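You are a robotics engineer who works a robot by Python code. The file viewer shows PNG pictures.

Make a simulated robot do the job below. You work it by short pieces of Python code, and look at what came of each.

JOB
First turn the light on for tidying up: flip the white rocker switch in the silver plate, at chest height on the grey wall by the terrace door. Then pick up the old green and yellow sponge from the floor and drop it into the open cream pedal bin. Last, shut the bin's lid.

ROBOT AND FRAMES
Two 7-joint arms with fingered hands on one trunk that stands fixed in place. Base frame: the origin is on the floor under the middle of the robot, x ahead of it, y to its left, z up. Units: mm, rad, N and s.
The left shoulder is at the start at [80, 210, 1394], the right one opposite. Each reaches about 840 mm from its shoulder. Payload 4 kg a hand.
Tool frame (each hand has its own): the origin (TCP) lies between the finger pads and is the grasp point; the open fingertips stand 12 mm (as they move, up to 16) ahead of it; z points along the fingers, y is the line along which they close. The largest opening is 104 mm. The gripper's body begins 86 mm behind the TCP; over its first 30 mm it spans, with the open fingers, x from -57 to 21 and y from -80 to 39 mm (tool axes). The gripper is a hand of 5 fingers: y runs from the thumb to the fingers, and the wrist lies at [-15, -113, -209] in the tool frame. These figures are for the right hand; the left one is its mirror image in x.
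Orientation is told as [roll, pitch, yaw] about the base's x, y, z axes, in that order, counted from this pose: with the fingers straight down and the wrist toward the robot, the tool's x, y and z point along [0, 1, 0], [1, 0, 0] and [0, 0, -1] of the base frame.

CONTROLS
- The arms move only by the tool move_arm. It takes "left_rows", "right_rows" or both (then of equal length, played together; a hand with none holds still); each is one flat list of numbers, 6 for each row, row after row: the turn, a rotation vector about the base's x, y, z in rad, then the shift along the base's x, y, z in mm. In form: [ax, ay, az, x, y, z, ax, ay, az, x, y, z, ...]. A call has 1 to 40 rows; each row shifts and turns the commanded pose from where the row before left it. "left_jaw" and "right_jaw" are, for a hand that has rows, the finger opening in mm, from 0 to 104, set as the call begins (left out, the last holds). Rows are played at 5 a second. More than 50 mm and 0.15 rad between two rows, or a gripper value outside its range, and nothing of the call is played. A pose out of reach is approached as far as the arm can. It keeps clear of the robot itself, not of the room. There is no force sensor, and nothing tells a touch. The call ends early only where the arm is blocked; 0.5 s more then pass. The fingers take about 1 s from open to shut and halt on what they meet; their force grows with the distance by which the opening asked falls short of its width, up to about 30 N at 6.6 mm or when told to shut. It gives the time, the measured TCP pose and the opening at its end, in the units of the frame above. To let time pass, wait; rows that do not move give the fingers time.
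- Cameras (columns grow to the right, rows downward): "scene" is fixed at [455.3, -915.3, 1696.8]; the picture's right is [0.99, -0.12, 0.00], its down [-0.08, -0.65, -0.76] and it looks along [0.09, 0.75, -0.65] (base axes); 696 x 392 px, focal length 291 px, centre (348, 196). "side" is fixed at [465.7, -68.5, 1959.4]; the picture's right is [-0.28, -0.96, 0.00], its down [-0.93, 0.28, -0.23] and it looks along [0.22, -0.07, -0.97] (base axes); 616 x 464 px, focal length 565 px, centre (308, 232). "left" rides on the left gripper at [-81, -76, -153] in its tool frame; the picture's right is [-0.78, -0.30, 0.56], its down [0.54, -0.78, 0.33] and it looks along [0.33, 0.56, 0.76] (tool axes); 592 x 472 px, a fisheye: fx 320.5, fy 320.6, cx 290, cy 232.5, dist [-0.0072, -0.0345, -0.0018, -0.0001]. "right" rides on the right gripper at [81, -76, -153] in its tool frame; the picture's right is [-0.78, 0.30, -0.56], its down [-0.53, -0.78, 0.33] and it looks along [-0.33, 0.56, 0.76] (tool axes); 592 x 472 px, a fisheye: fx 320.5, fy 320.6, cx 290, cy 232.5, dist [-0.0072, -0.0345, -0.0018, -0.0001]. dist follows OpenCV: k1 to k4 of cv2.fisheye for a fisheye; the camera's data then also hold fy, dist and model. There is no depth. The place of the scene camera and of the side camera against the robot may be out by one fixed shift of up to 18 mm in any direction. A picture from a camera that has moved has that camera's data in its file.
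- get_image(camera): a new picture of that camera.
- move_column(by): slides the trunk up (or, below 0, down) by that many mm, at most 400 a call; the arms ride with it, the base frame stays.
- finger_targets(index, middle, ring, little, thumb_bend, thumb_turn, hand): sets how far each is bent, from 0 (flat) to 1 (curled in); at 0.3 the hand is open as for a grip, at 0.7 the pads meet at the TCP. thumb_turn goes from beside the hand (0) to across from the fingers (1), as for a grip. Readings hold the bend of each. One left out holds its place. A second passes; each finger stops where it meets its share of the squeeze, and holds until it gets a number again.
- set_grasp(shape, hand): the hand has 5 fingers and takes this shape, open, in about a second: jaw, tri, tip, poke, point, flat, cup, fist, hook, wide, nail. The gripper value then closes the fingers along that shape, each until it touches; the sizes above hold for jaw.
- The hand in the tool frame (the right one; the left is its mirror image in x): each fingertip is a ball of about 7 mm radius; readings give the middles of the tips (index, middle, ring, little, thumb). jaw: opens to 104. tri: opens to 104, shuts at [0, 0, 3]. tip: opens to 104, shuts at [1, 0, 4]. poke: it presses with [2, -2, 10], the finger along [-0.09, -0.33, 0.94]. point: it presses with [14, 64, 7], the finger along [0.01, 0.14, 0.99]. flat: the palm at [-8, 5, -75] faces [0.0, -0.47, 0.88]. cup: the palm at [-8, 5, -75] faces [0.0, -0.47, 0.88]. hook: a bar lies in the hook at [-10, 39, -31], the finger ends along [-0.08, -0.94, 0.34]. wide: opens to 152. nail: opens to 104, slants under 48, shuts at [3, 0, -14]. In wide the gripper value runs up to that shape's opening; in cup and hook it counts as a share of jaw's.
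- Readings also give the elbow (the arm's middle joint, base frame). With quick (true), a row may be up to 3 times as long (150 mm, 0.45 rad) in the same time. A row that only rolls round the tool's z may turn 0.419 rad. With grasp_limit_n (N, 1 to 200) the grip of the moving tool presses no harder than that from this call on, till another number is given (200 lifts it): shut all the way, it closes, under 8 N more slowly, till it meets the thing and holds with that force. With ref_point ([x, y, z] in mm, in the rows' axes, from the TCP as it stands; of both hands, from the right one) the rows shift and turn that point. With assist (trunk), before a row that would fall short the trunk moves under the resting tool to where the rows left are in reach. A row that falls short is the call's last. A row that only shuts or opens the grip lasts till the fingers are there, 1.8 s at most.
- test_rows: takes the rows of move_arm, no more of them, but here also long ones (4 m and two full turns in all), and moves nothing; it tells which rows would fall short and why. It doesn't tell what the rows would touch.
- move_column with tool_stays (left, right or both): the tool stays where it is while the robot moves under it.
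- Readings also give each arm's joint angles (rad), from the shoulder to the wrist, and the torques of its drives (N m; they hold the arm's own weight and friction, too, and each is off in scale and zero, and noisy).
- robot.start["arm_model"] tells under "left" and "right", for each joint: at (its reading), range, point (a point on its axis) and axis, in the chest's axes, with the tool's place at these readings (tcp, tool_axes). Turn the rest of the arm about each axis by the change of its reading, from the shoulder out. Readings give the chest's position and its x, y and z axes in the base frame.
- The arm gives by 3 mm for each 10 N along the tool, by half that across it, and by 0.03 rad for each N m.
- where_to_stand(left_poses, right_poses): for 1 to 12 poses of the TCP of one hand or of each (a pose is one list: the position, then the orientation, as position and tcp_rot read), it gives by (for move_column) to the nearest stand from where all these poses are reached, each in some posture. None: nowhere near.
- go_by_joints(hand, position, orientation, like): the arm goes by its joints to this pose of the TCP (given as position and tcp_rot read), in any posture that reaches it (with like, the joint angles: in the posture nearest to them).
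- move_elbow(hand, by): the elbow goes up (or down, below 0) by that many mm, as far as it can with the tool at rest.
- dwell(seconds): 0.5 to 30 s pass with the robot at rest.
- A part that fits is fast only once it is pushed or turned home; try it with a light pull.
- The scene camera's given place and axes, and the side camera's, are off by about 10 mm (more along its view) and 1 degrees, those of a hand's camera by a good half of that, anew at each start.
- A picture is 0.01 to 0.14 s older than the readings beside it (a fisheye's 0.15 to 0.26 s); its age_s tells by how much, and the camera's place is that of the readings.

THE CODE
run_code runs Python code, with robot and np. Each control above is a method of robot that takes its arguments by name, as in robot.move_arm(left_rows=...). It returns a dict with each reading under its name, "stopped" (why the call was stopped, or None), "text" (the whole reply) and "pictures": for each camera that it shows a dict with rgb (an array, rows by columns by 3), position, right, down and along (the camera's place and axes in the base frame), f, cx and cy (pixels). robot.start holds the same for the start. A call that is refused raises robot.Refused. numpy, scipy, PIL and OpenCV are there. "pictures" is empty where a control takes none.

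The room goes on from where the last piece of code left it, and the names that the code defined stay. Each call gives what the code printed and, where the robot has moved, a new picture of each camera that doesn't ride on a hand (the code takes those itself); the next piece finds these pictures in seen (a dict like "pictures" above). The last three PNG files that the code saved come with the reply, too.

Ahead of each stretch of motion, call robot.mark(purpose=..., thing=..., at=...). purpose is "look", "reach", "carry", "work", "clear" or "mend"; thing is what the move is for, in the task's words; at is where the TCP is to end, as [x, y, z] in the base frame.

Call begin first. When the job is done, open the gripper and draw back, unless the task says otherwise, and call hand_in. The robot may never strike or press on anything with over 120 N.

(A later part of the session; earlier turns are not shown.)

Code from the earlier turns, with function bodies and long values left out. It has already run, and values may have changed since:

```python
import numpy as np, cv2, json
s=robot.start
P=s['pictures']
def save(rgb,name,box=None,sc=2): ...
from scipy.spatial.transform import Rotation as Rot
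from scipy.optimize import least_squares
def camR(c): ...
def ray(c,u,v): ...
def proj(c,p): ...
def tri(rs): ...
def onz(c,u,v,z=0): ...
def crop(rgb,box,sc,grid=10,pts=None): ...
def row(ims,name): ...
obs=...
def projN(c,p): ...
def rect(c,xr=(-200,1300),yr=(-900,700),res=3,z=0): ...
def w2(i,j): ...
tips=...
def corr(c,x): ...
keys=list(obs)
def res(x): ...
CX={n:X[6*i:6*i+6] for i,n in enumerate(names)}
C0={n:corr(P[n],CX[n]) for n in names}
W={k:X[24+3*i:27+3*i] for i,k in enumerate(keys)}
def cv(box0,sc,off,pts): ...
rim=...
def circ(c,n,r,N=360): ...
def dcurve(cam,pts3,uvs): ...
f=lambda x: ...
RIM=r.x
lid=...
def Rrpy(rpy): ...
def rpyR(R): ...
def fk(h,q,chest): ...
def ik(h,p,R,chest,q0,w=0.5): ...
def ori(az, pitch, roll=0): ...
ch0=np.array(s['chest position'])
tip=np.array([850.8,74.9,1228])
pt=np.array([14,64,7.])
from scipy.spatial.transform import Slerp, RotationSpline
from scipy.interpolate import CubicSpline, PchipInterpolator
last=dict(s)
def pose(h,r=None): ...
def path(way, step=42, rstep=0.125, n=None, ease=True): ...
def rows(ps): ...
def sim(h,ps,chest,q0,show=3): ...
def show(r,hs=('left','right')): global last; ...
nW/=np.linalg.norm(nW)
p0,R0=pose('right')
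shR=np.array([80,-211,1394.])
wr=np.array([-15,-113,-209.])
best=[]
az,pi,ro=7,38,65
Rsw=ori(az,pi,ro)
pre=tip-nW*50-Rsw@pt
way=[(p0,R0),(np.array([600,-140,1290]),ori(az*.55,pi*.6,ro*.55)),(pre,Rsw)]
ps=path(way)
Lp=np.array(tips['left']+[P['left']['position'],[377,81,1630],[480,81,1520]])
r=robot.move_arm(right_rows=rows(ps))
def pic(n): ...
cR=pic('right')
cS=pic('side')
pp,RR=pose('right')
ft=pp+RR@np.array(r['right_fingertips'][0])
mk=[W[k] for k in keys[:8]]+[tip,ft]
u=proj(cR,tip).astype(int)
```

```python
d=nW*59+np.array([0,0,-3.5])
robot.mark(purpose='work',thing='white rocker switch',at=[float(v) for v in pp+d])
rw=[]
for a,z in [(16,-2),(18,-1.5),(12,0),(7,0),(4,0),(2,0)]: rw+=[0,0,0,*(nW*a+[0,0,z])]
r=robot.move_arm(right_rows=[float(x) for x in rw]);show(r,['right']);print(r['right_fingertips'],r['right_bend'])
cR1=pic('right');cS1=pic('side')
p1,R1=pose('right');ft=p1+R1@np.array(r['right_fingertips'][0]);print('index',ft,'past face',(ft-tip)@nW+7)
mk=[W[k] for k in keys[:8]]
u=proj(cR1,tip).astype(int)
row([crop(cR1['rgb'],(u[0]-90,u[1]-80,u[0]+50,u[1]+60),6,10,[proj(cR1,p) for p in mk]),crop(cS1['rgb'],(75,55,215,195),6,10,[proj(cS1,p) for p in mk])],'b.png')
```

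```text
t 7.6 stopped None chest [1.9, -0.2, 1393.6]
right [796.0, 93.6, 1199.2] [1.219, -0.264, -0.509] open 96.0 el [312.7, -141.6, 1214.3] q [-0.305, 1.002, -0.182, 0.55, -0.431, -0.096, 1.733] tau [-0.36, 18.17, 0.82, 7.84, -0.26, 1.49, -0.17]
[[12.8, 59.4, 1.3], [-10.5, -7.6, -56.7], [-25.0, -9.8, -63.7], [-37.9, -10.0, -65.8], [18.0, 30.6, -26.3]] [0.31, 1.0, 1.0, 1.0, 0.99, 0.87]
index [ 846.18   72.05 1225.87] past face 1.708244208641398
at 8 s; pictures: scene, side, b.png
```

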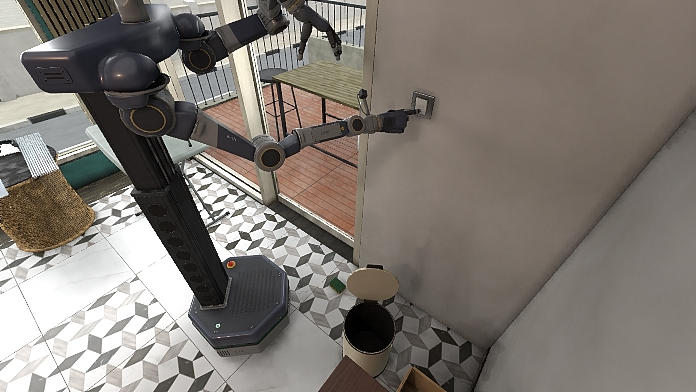

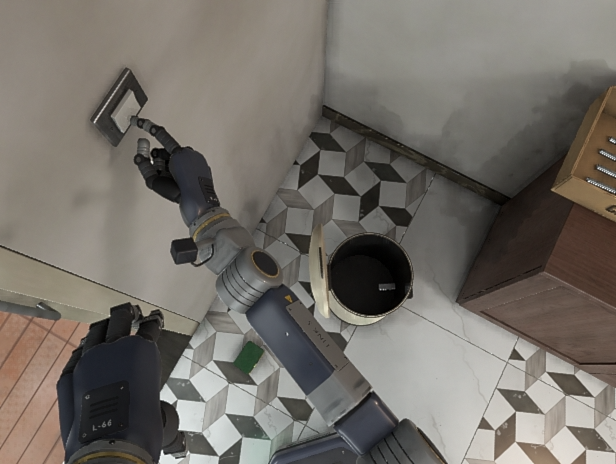

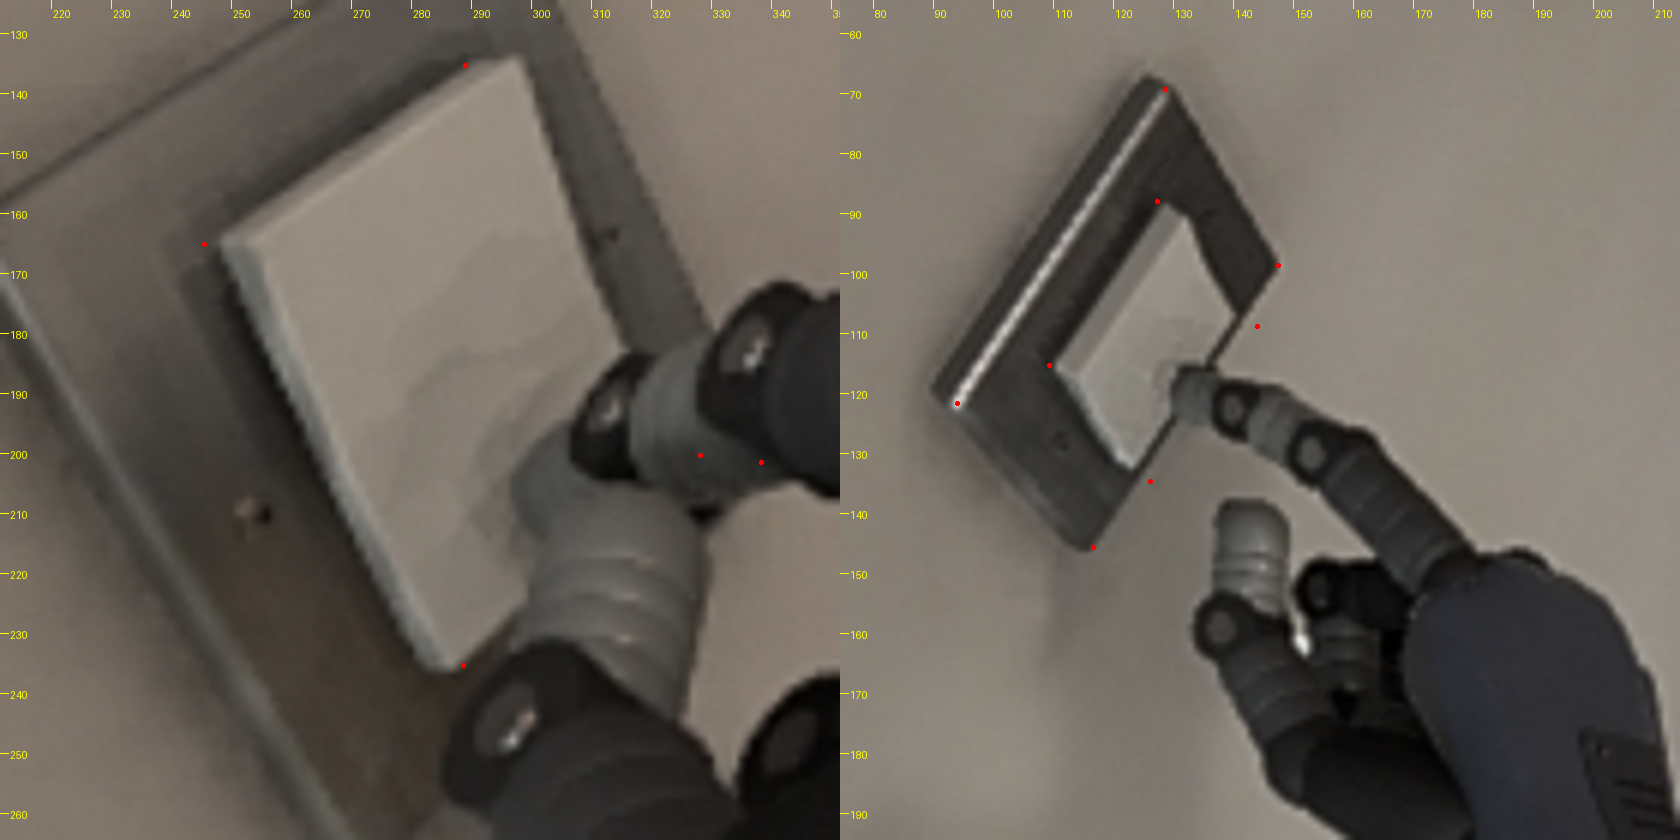

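```python
for z in [450,600,750]:
    print(z,[onz(C0['scene'],u,v,z).round(0) for u,v in [(86,130),(215,143),(186,160),(113,160)]])
print('table feet',onz(C0['scene'],229,213),onz(C0['scene'],137,214),onz(C0['scene'],208,226))
save(seen['scene']['rgb'],'a.png',(40,0,320,280),4)
p1,R1=pose('right');q1=last['right_joint angles']
park=(np.array([350,-430,1270.]),ori(-10,25,10))
way=[(p1,R1),(p1-nW*70,R1),(np.array([560,-200,1230.]),ori(0,34,42)),park]
psR=path(way);print(len(psR));o=sim('right',psR,ch0,q1)
print([round(float(((p+R@np.array([14,64,0]))-tip)@nW),0) for p,R in psR])
print(robot.test_rows(right_rows=rows(psR))['text'])
```

```text
450 [array([-1433.,  1540.,   450.]), array([-329., 1236.,  450.]), array([-488., 1011.,  450.]), array([-1009.,  1059.,   450.])]
600 [array([-1206.,  1247.,   600.]), array([-235.,  979.,  600.]), array([-374.,  782.,  600.]), array([-833.,  824.,  600.])]
750 [array([-979.,  954.,  750.]), array([-140.,  723.,  750.]), array([-261.,  552.,  750.]), array([-657.,  589.,  750.])]
table feet [-268.5   887.23    0.  ] [-995.91  949.4     0.  ] [-403.54  757.07    0.  ]
20
0 [ 796.   94. 1199.] q [-0.31  1.01 -0.16  0.53 -0.45 -0.09  1.73] e 0.0 el [ 312. -139. 1217.] wr [ 589.  -22. 1226.]
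3 [ 734.   31. 1200.] q [ 0.01  0.73 -0.55  1.09 -0.08 -0.3   1.58] e 0.0 el [ 269. -224. 1160.] wr [ 526.  -84. 1227.]
6 [ 659.  -64. 1209.] q [ 0.49  0.54 -0.84  1.56  0.21 -0.49  1.23] e 0.0 el [ 200. -291. 1130.] wr [ 450. -172. 1247.]
9 [ 589. -161. 1223.] q [ 0.97  0.45 -1.02  1.89  0.48 -0.73  0.81] e 0.0 el [ 136. -321. 1119.] wr [ 378. -255. 1284.]
12 [ 515. -256. 1240.] q [ 1.36  0.45 -1.05  2.11  0.72 -1.03  0.48] e 0.0 el [  88. -334. 1120.] wr [ 305. -326. 1328.]
15 [ 434. -344. 1255.] q [ 1.68  0.56 -0.95  2.22  0.99 -1.29  0.24] e 0.0 el [  48. -357. 1133.] wr [ 230. -384. 1371.]
18 [ 359. -421. 1268.] q [ 1.85  0.65 -0.73  2.21  1.2  -1.51 -0.01] e 0.0 el [  21. -370. 1145.] wr [ 163. -430. 1403.]
19 [ 350. -430. 1270.] q [ 1.85  0.65 -0.68  2.2   1.22 -1.54 -0.05] e 0.0 el [  22. -370. 1145.] wr [ 155. -436. 1407.]
[-5.0, -21.0, -53.0, -94.0, -133.0, -173.0, -212.0, -250.0, -288.0, -326.0, -364.0, -402.0, -440.0, -478.0, -516.0, -555.0, -593.0, -632.0, -657.0, -670.0]
every row is in reach
right fingertips at the last pose, as now bent (base frame): [[409.0, -426.0, 1294.0], [321.0, -438.0, 1315.0], [313.0, -452.0, 1317.0], [310.0, -464.0, 1317.0], [372.0, -417.0, 1308.0]]
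at 8 s; pictures: scene, side, a.png
```

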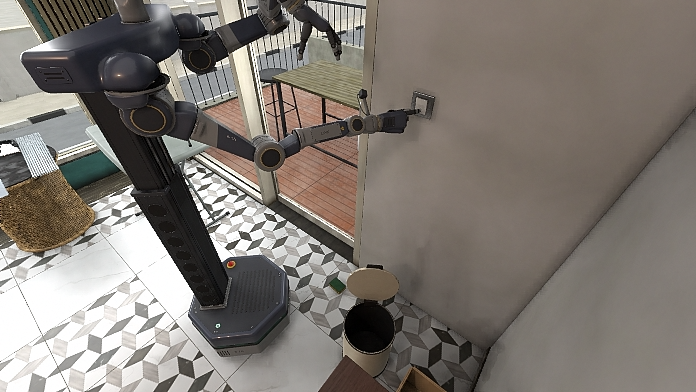

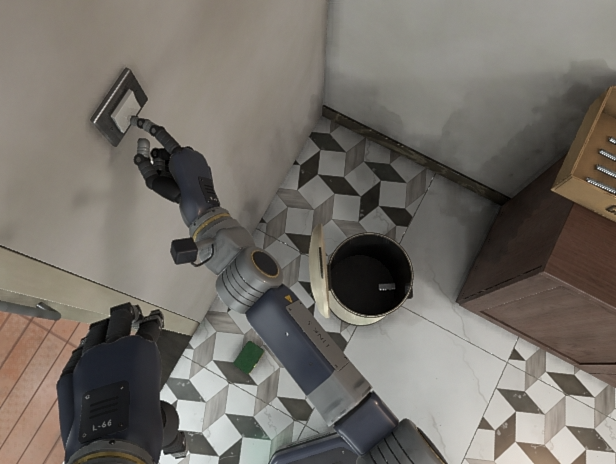

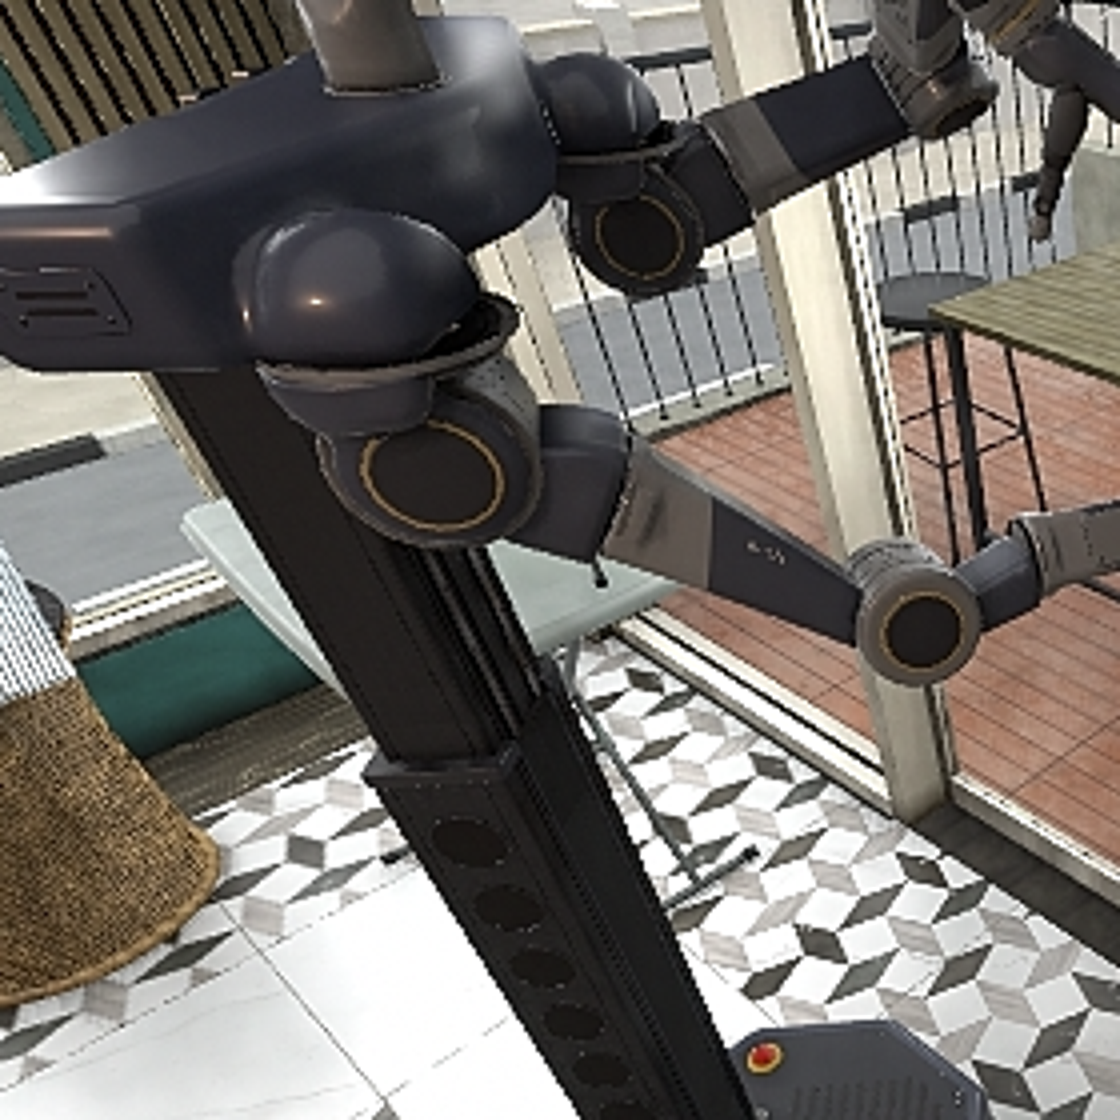

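```python
park=(np.array([350,-425,1330.]),ori(-10,22,10))
way=[(p1,R1),(p1-nW*70,R1),(np.array([560,-195,1245.]),ori(0,33,42)),park]
psR=path(way,step=45)
robot.mark(purpose='clear',thing='white rocker switch',at=[float(v) for v in park[0]])
r=robot.move_arm(right_rows=rows(psR));show(r)
cS2=pic('side')
row([crop(P['side']['rgb'],(75,55,175,155),7),crop(cS2['rgb'],(75,55,175,155),7)],'a.png')
assert r['stopped'] is None
robot.mark(purpose='reach',thing='green and yellow sponge',at=[545.,123.,18.])
r=robot.move_column(by=-400);show(r);print(r['trunk travel left (down, up)'])
```

```text
t 12.2 stopped None chest [2.7, -0.4, 1394.2]
left [489.7, 63.9, 1422.1] [0.002, 0.004, 0.002] open 103.7 el [336.1, 339.0, 1483.1] q [0.401, 1.902, -0.99, 1.553, 1.285, -1.89, 1.07] tau [0.14, 11.71, 4.33, -1.11, -0.84, 0.48, 0.05]
right [351.9, -418.3, 1327.8] [0.187, -0.362, -0.241] open 0.0 el [35.9, -442.5, 1205.7] q [1.707, 0.953, -0.545, 2.161, 1.33, -1.67, 0.215] tau [1.02, 9.16, 2.77, 0.93, -0.11, 1.19, 0.03]
t 17.8 stopped None chest [2.7, 0.3, 994.2]
left [489.4, 65.1, 1021.0] [0.002, 0.004, 0.002] open 103.7 el [335.3, 339.8, 1080.9] q [0.403, 1.902, -0.991, 1.553, 1.285, -1.888, 1.068] tau [-0.05, 11.83, 4.29, -1.18, -0.82, 0.4, 0.02]
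right [350.7, -418.1, 927.0] [0.185, -0.362, -0.241] open 0.0 el [39.2, -439.7, 805.7] q [1.703, 0.949, -0.541, 2.161, 1.326, -1.674, 0.211] tau [1.12, 8.26, 2.81, 0.68, -0.13, 1.19, -0.07]
[-369.0, 471.0]
at 18 s; pictures: scene, side, a.png
```

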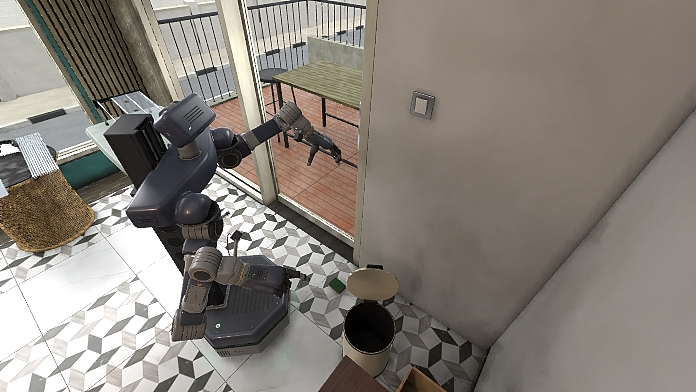

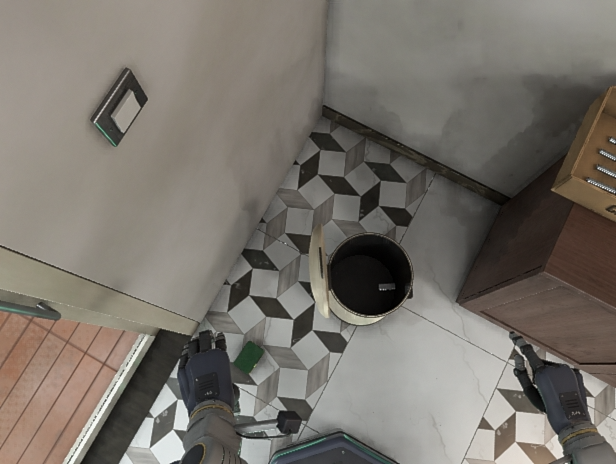

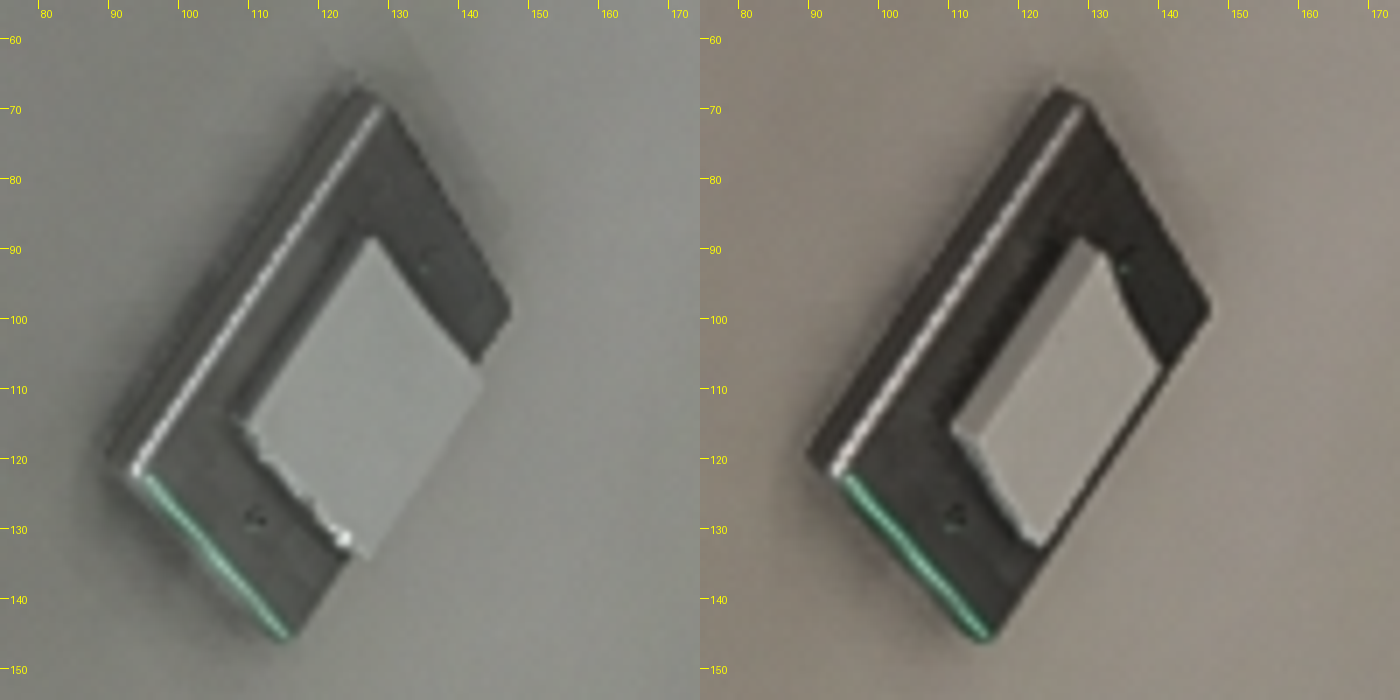

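```python
cL1=pic('left');cRa=pic('right')
r=robot.move_column(by=-369);show(r);print(r['trunk travel left (down, up)'])
cL2=pic('left');cR2=pic('right')
save(cL2['rgb'],'a.png',None,2);save(cR2['rgb'],'b.png',None,2)
SP=[W[k] for k in keys[8:]]
u=proj(cL2,np.mean(SP,0)).astype(int);v=proj(cR2,np.mean(SP,0)).astype(int);print(u,v)
ims=[crop(cL2['rgb'],(u[0]-40,u[1]-40,u[0]+40,u[1]+40),10,10,[proj(cL2,p) for p in SP])]
if 0<v[0]<592 and 0<v[1]<472: ims.append(crop(cR2['rgb'],(v[0]-40,v[1]-40,v[0]+40,v[1]+40),10,10,[proj(cR2,p) for p in SP]))
row(ims,'c.png')
```

```text
t 23.1 stopped None chest [0.3, 0.0, 625.5]
left [488.9, 63.4, 653.0] [0.002, 0.004, 0.002] open 103.7 el [337.6, 337.8, 714.5] q [0.401, 1.901, -0.991, 1.553, 1.283, -1.888, 1.07] tau [0.05, 11.36, 4.24, -0.84, -0.8, 0.48, 0.0]
right [351.0, -417.3, 559.1] [0.185, -0.362, -0.241] open 0.0 el [40.6, -441.7, 438.2] q [1.703, 0.948, -0.543, 2.162, 1.325, -1.674, 0.213] tau [1.67, 8.61, 2.81, 0.88, -0.14, 1.18, -0.05]
[0.0, 840.0]
[406 322] [-26 270]
at 23 s; pictures: scene, side, a.png, b.png, c.png
```

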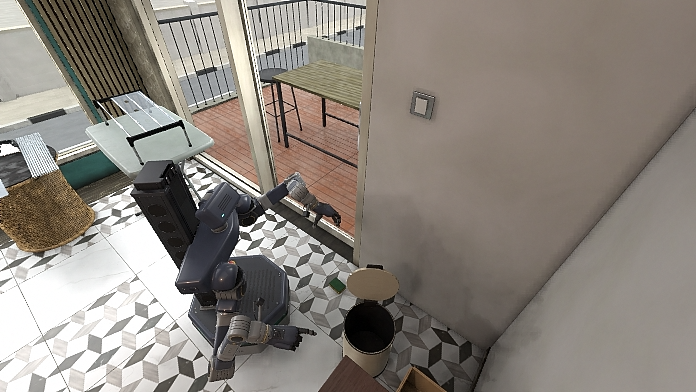

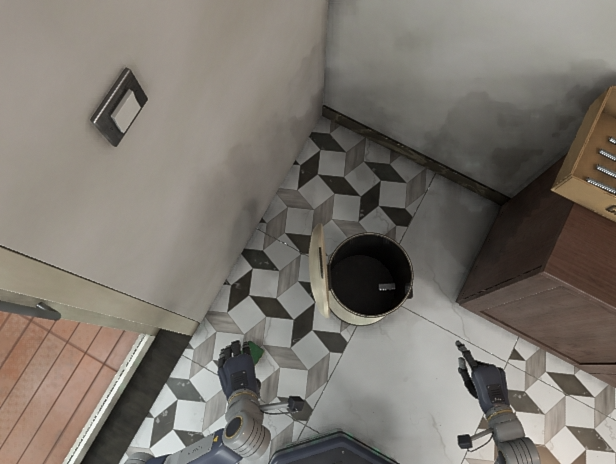

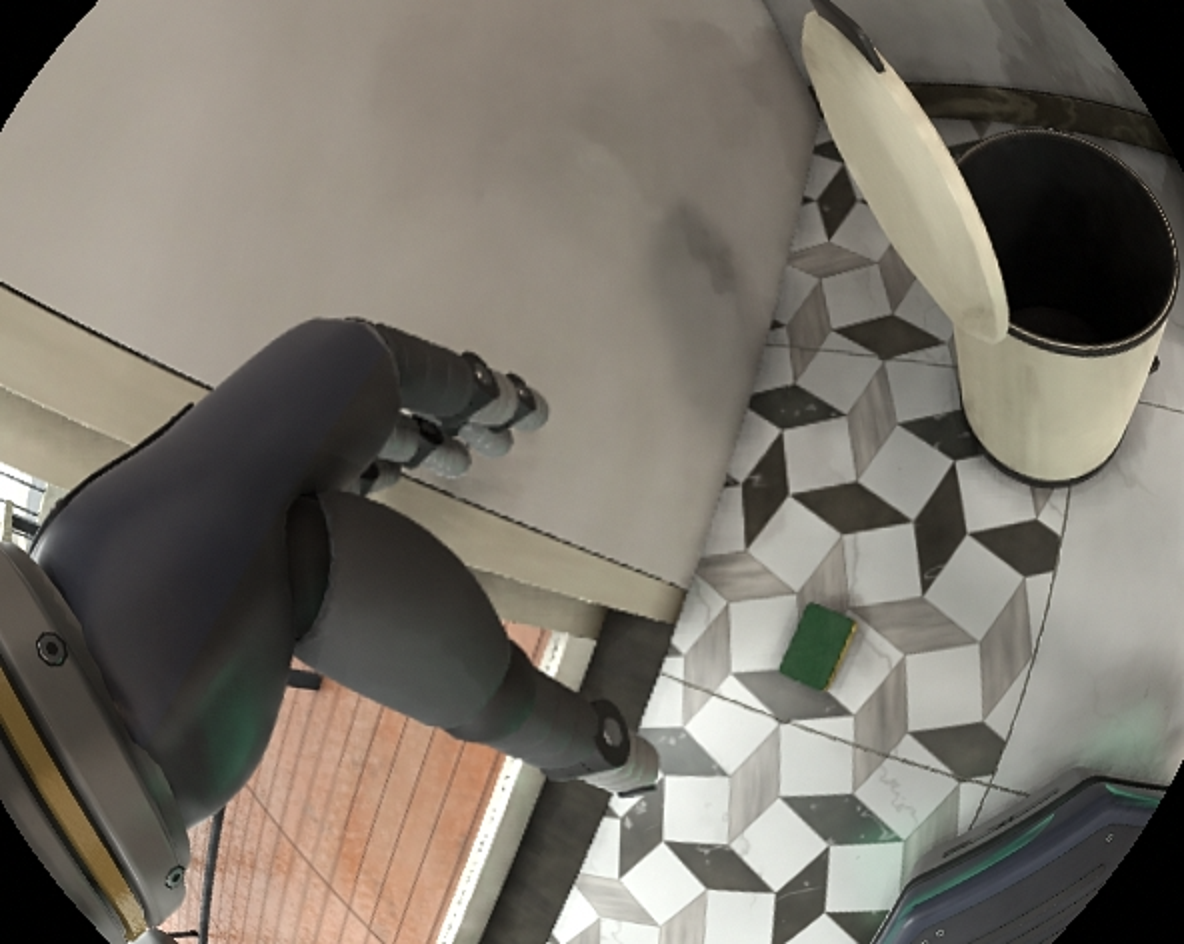

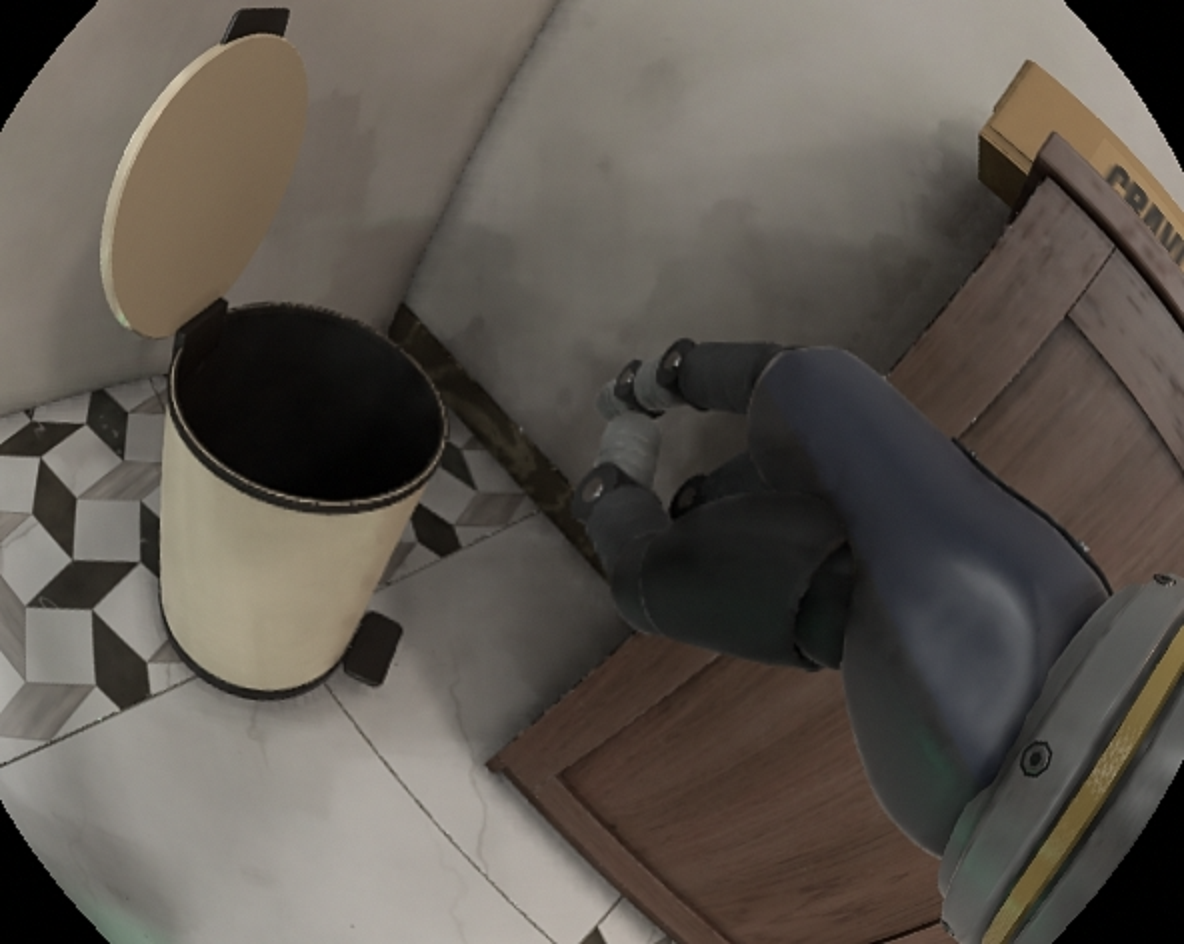

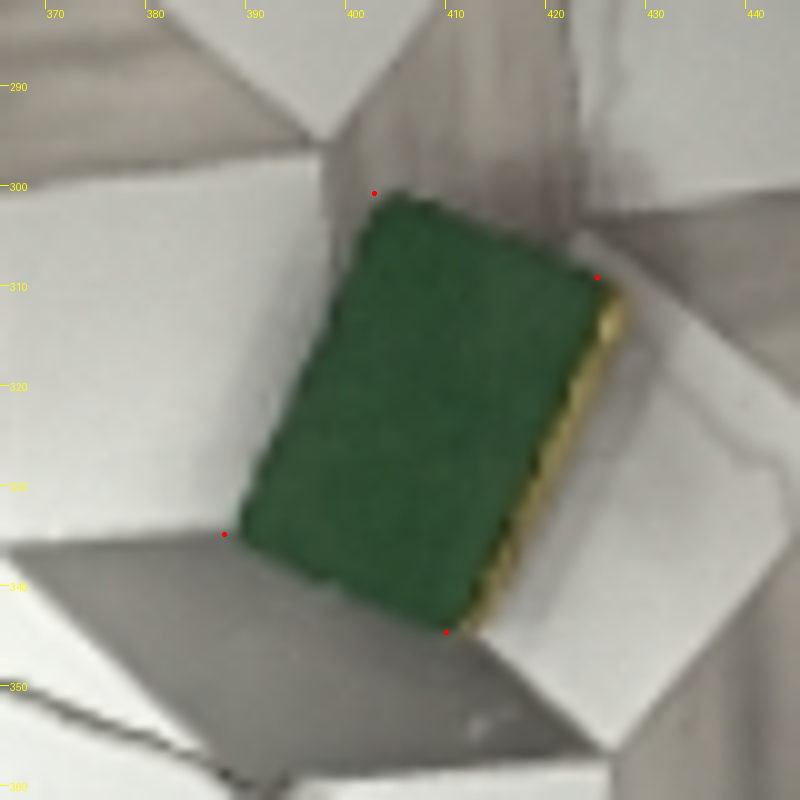

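```python
cs=[onz(cL2,u,v,30) for u,v in [(403.8,299.8),(426.3,309.8),(411.2,345.2),(388.7,335.2)]]
cs=np.array(cs);sc=cs.mean(0);lng=(cs[0]+cs[1]-cs[2]-cs[3])/2;sht=(cs[0]+cs[3]-cs[1]-cs[2])/2
print(cs,sc,np.linalg.norm(lng),np.linalg.norm(sht),np.degrees(np.arctan2(lng[1],lng[0]))+90,np.degrees(np.arctan2(sht[1],sht[0])))
print([tri([ray(cL2,*a),ray(C0['scene'],*obs[k]['scene']),ray(C0['right'],*obs[k]['right'])]) for a,k in zip([(403.8,299.8),(426.3,309.8),(411.2,345.2),(388.7,335.2)],keys[8:])])
chL=np.array(last['chest position'])
Rg=ori(39,0);pg=np.array([sc[0],sc[1],20])-Rg[:,0]*5
pl,Rl=pose('left')
psG=path([(pl,Rl),(np.array([532,106,330.]),ori(29,0)),(pg+[0,0,110],ori(38.5,0)),(pg,Rg)],step=45)
o=sim('left',psG,chL,last['left_joint angles'])
print(robot.test_rows(left_rows=rows(psG))['text'])
row([crop(cR2['rgb'],(40,0,170,190),5,10),crop(cL2['rgb'],(390,0,520,190),5,10)],'a.png')
```

```text
[[599.39 105.09  30.  ]
 [548.78  66.55  30.  ]
 [489.81 136.25  30.  ]
 [538.71 176.89  30.  ]] [544.17 121.2   30.  ] 92.6500896655547 63.5830492739535 40.217389653192626 38.508546232589275
[(array([596.23, 105.11,  40.32]), [1.8, 0.3, 1.9]), (array([546.77,  67.07,  33.16]), [1.7, 3.9, 5.2]), (array([491.08, 140.13,  21.15]), [2.1, 1.5, 2.0]), (array([541.68, 179.41,  25.85]), [2.6, 0.1, 2.7])]
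0 [489.  63. 653.] q [ 0.39  1.9  -1.    1.53  1.28 -1.88  1.06] e 0.0 el [336. 335. 713.] wr [376.  78. 863.]
3 [502.  77. 562.] q [ 0.43  1.73 -1.17  1.68  1.13 -1.81  1.27] e 0.0 el [339. 352. 666.] wr [388.  75. 772.]
6 [519.  94. 438.] q [ 0.45  1.51 -1.44  1.72  0.88 -1.71  1.52] e 0.0 el [338. 358. 604.] wr [407.  69. 648.]
9 [534. 107. 314.] q [ 0.42  1.29 -1.66  1.58  0.64 -1.58  1.73] e 0.0 el [332. 347. 543.] wr [428.  63. 523.]
12 [545. 116. 188.] q [ 0.34  1.07 -1.79  1.27  0.48 -1.39  1.88] e 0.0 el [321. 318. 486.] wr [445.  59. 398.]
15 [548. 118.  62.] q [ 0.14  0.88 -1.81  0.8   0.41 -1.09  1.97] e 0.0 el [306. 263. 438.] wr [450.  58. 271.]
17 [547. 117.  20.] q [ 0.    0.82 -1.78  0.56  0.42 -0.95  1.98] e 0.0 el [298. 231. 423.] wr [450.  58. 229.]
every row is in reach
left fingertips at the last pose, as now bent (base frame): [[596.0, 151.0, 17.0], [586.0, 165.0, 16.0], [576.0, 179.0, 20.0], [564.0, 189.0, 39.0], [501.0, 82.0, 18.0]]
at 23 s; pictures: scene, side, a.png
```

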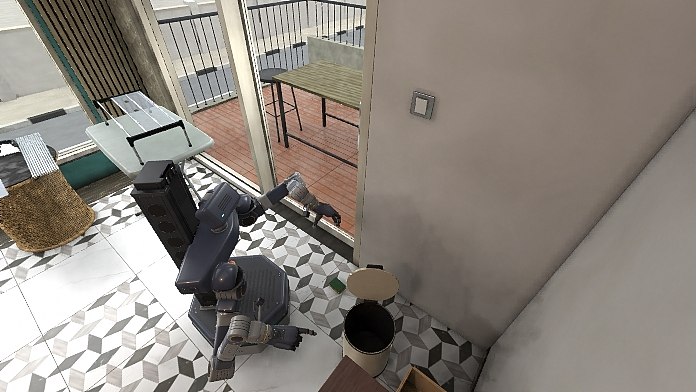

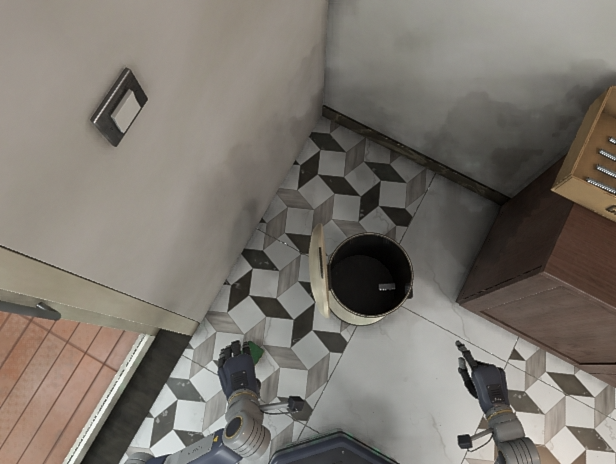

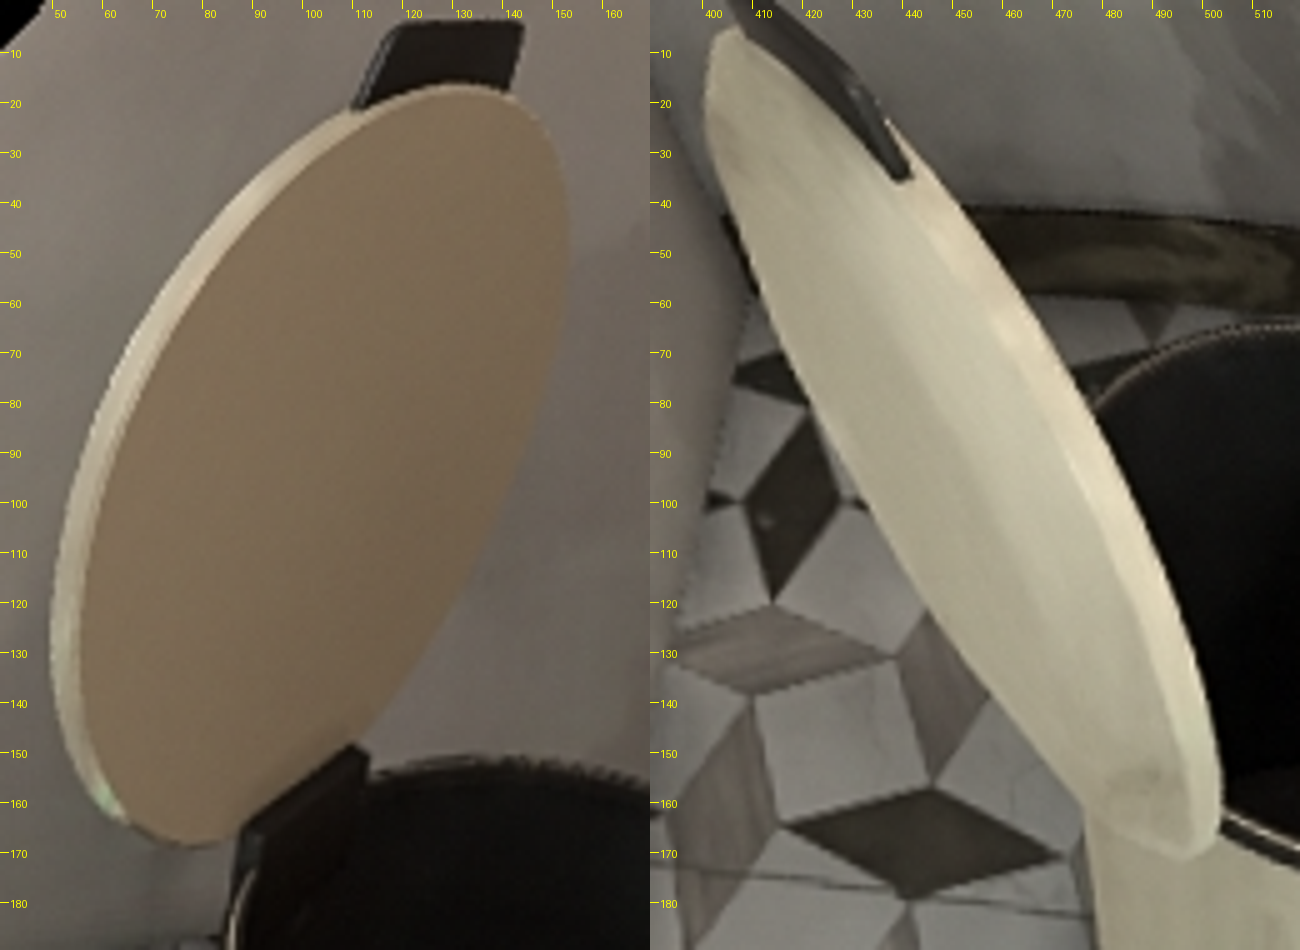

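```python
robot.mark(purpose='reach',thing='green and yellow sponge',at=[float(v) for v in pg])
r=robot.move_arm(left_rows=rows(psG),left_jaw=104);show(r,['left']);print(pg,r['left_fingertips'])
cL3=pic('left')
pl,Rl=pose('left');T=[pl+Rl@np.array(t) for t in r['left_fingertips']];print(np.array(T))
crop(cL3['rgb'],(0,0,592,472),2,0,[proj(cL3,p) for p in list(cs)+[[c[0],c[1],0] for c in cs]]).save('a.png')
```

```text
t 27.1 stopped None chest [0.3, -0.2, 625.3]
left [548.1, 117.6, 19.2] [-0.003, -0.006, 0.677] open 103.7 el [301.2, 237.7, 423.4] q [0.024, 0.815, -1.808, 0.597, 0.408, -0.958, 2.007] tau [0.22, 13.51, 1.73, 2.23, -0.75, -0.51, 0.03]
[547.32 117.31  20.  ] [[-5.8, 58.3, 3.0], [11.3, 59.5, 3.9], [27.5, 60.3, -0.9], [43.4, 56.2, -18.5], [-0.3, -58.6, 2.3]]
[[597.19 149.61  16.57]
 [587.42 163.69  15.62]
 [577.87 176.81  20.38]
 [564.6  186.61  37.91]
 [502.63  80.66  16.55]]
at 27 s; pictures: scene, side, a.png
```

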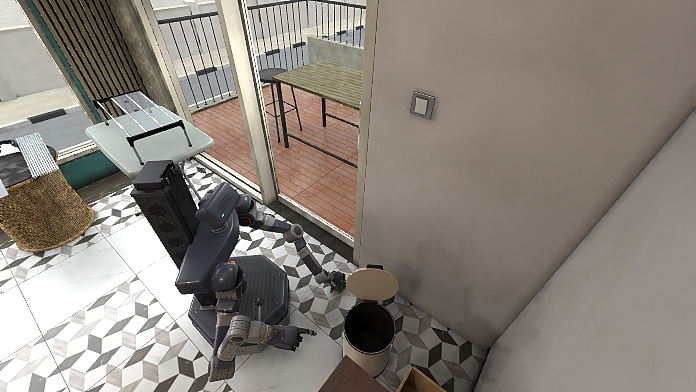

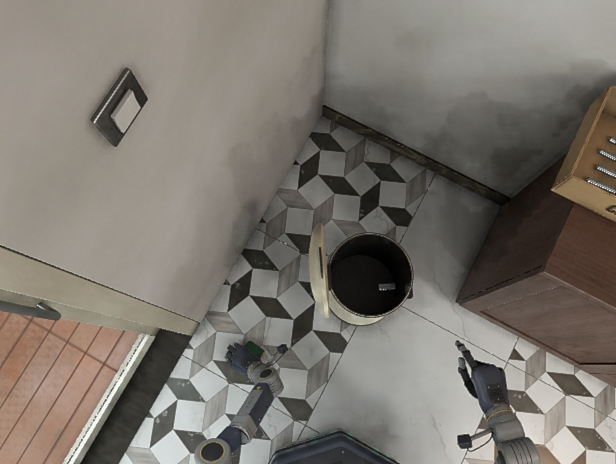

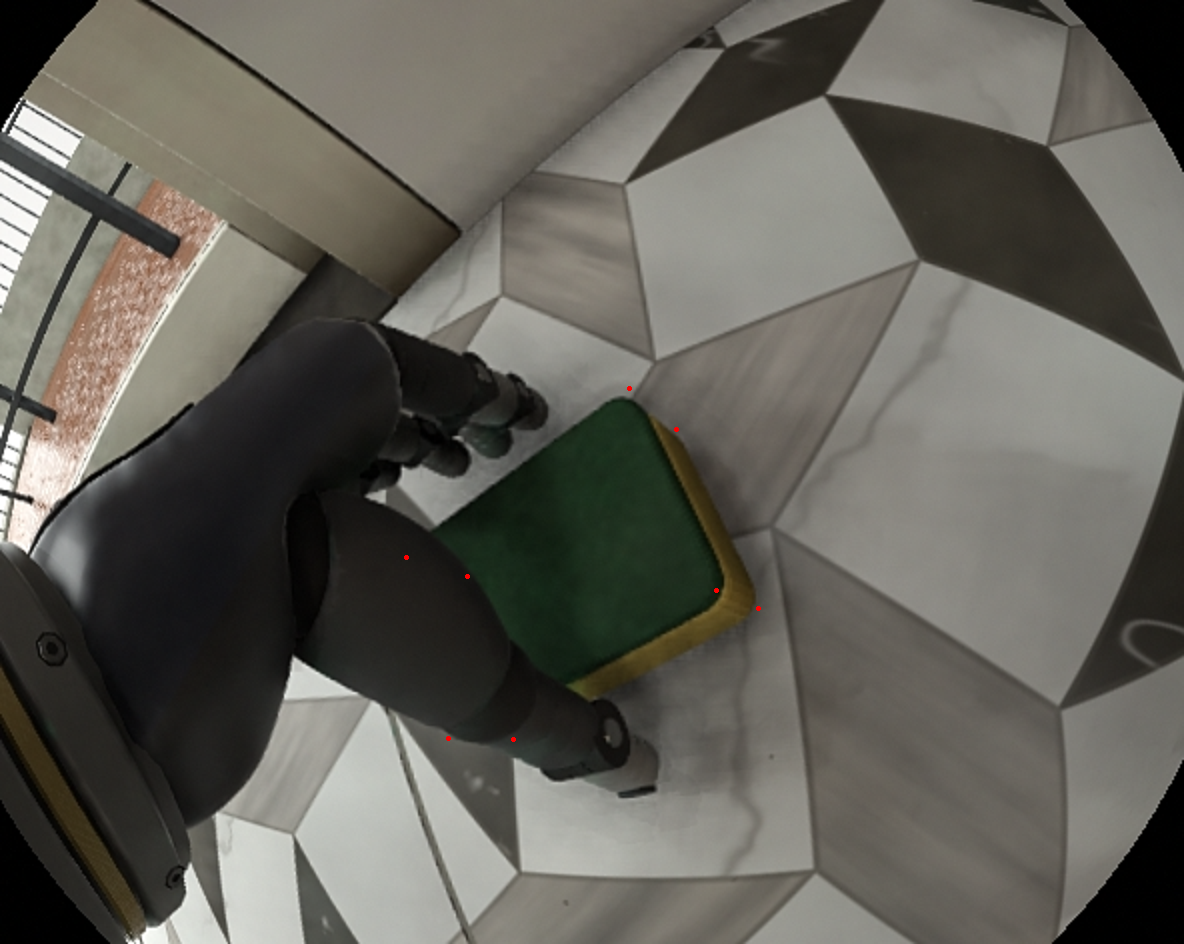

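```python
r=robot.move_arm(left_rows=[0]*6,left_jaw=0,grasp_limit_n=12);show(r,['left']);print(r['left_fingertips'],r['left_bend'])
cL4=pic('left');save(cL4['rgb'],'a.png',None,1.5)
lidR=cv((40,0),5,0,[(80,640),(90,500),(130,385),(200,270),(290,165),(380,108),(460,92),(530,112),(562,175),(568,250),(545,390),(490,540),(420,660),(355,740),(190,846),(130,825),(95,765)])
lidL=cv((390,0),5,650,[(890,122),(960,210),(1035,310),(1100,415),(1160,545),(1205,680),(1223,790)])
def nrm(a,e): return np.array([np.cos(a)*np.cos(e),np.sin(a)*np.cos(e),np.sin(e)])
def f(x):
    c=circ(x[:3],nrm(x[3],x[4]),x[5],3000)
    return np.r_[dcurve(cR2,c,lidR),dcurve(C0['scene'],c,lid['scene']),dcurve(cL2,c,lidL)]
rr=least_squares(f,[682,-165,475,np.radians(-101),0.05,123],diff_step=1e-3,x_scale=[1,1,1,.01,.01,1]);LID=rr.x
print(LID[:3],np.degrees(LID[3:5]),LID[5],np.abs(rr.fun).mean())
rimR=[(u/2-.5,v/2-.5) for u,v in [(170,385),(185,430),(240,478),(330,504),(410,488),(447,430),(420,365),(350,316),(280,303)]]
rimL=[(u/2-.5,v/2-.5) for u,v in [(985,143),(1050,129),(1130,168),(1179,265),(1150,328),(1085,349),(1020,332)]]
f=lambda x:np.concatenate([dcurve(c,circ(x[:3],[0,0,1],x[3],3000),v) for c,v in [(cR2,rimR),(cL2,rimL)]+[(C0[k],v) for k,v in rim.items()]])
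rr=least_squares(f,RIM,diff_step=1e-3);RIM=rr.x;print('rim',RIM,np.abs(rr.fun).mean())
print('hinge block corners',tri([ray(cR2,*cv((40,0),5,0,[(355,745)])[0]),ray(C0['scene'],376.5,299)]),tri([ray(cR2,*cv((40,0),5,0,[(245,828)])[0]),ray(C0['scene'],363.5,299)]))
print('tab',tri([ray(cR2,*cv((40,0),5,0,[(395,26)])[0]),ray(cL2,*cv((390,0),5,650,[(903,178)])[0])]))
```

```text
t 29.0 stopped None chest [0.3, -0.2, 625.3]
left [548.2, 117.5, 19.5] [-0.003, -0.006, 0.677] open 55.4 el [301.2, 237.7, 423.4] q [0.024, 0.815, -1.808, 0.599, 0.408, -0.958, 2.007] tau [-0.05, 13.29, 1.61, 1.31, -0.71, -0.44, -0.04]
[[-6.0, 34.2, 4.5], [11.0, 32.1, 4.3], [27.3, 32.9, 0.4], [42.4, 32.2, -11.8], [-1.6, -38.7, 2.7]] [0.49, 0.5, 0.5, 0.53, 0.48, 0.99]
[ 681.08 -173.69  478.  ] [-102.23    3.83] 123.83213553040781 0.7520321574512762
rim [ 656.06 -303.35  348.06  121.97] 0.6119277305853464
hinge block corners (array([ 713.84, -188.01,  363.33]), [2.7, 2.7]) (array([ 650.68, -175.52,  359.9 ]), [0.4, 0.4])
tab (array([ 639.44, -150.47,  613.12]), [9.9, 9.9])
at 29 s; pictures: scene, side, a.png
```

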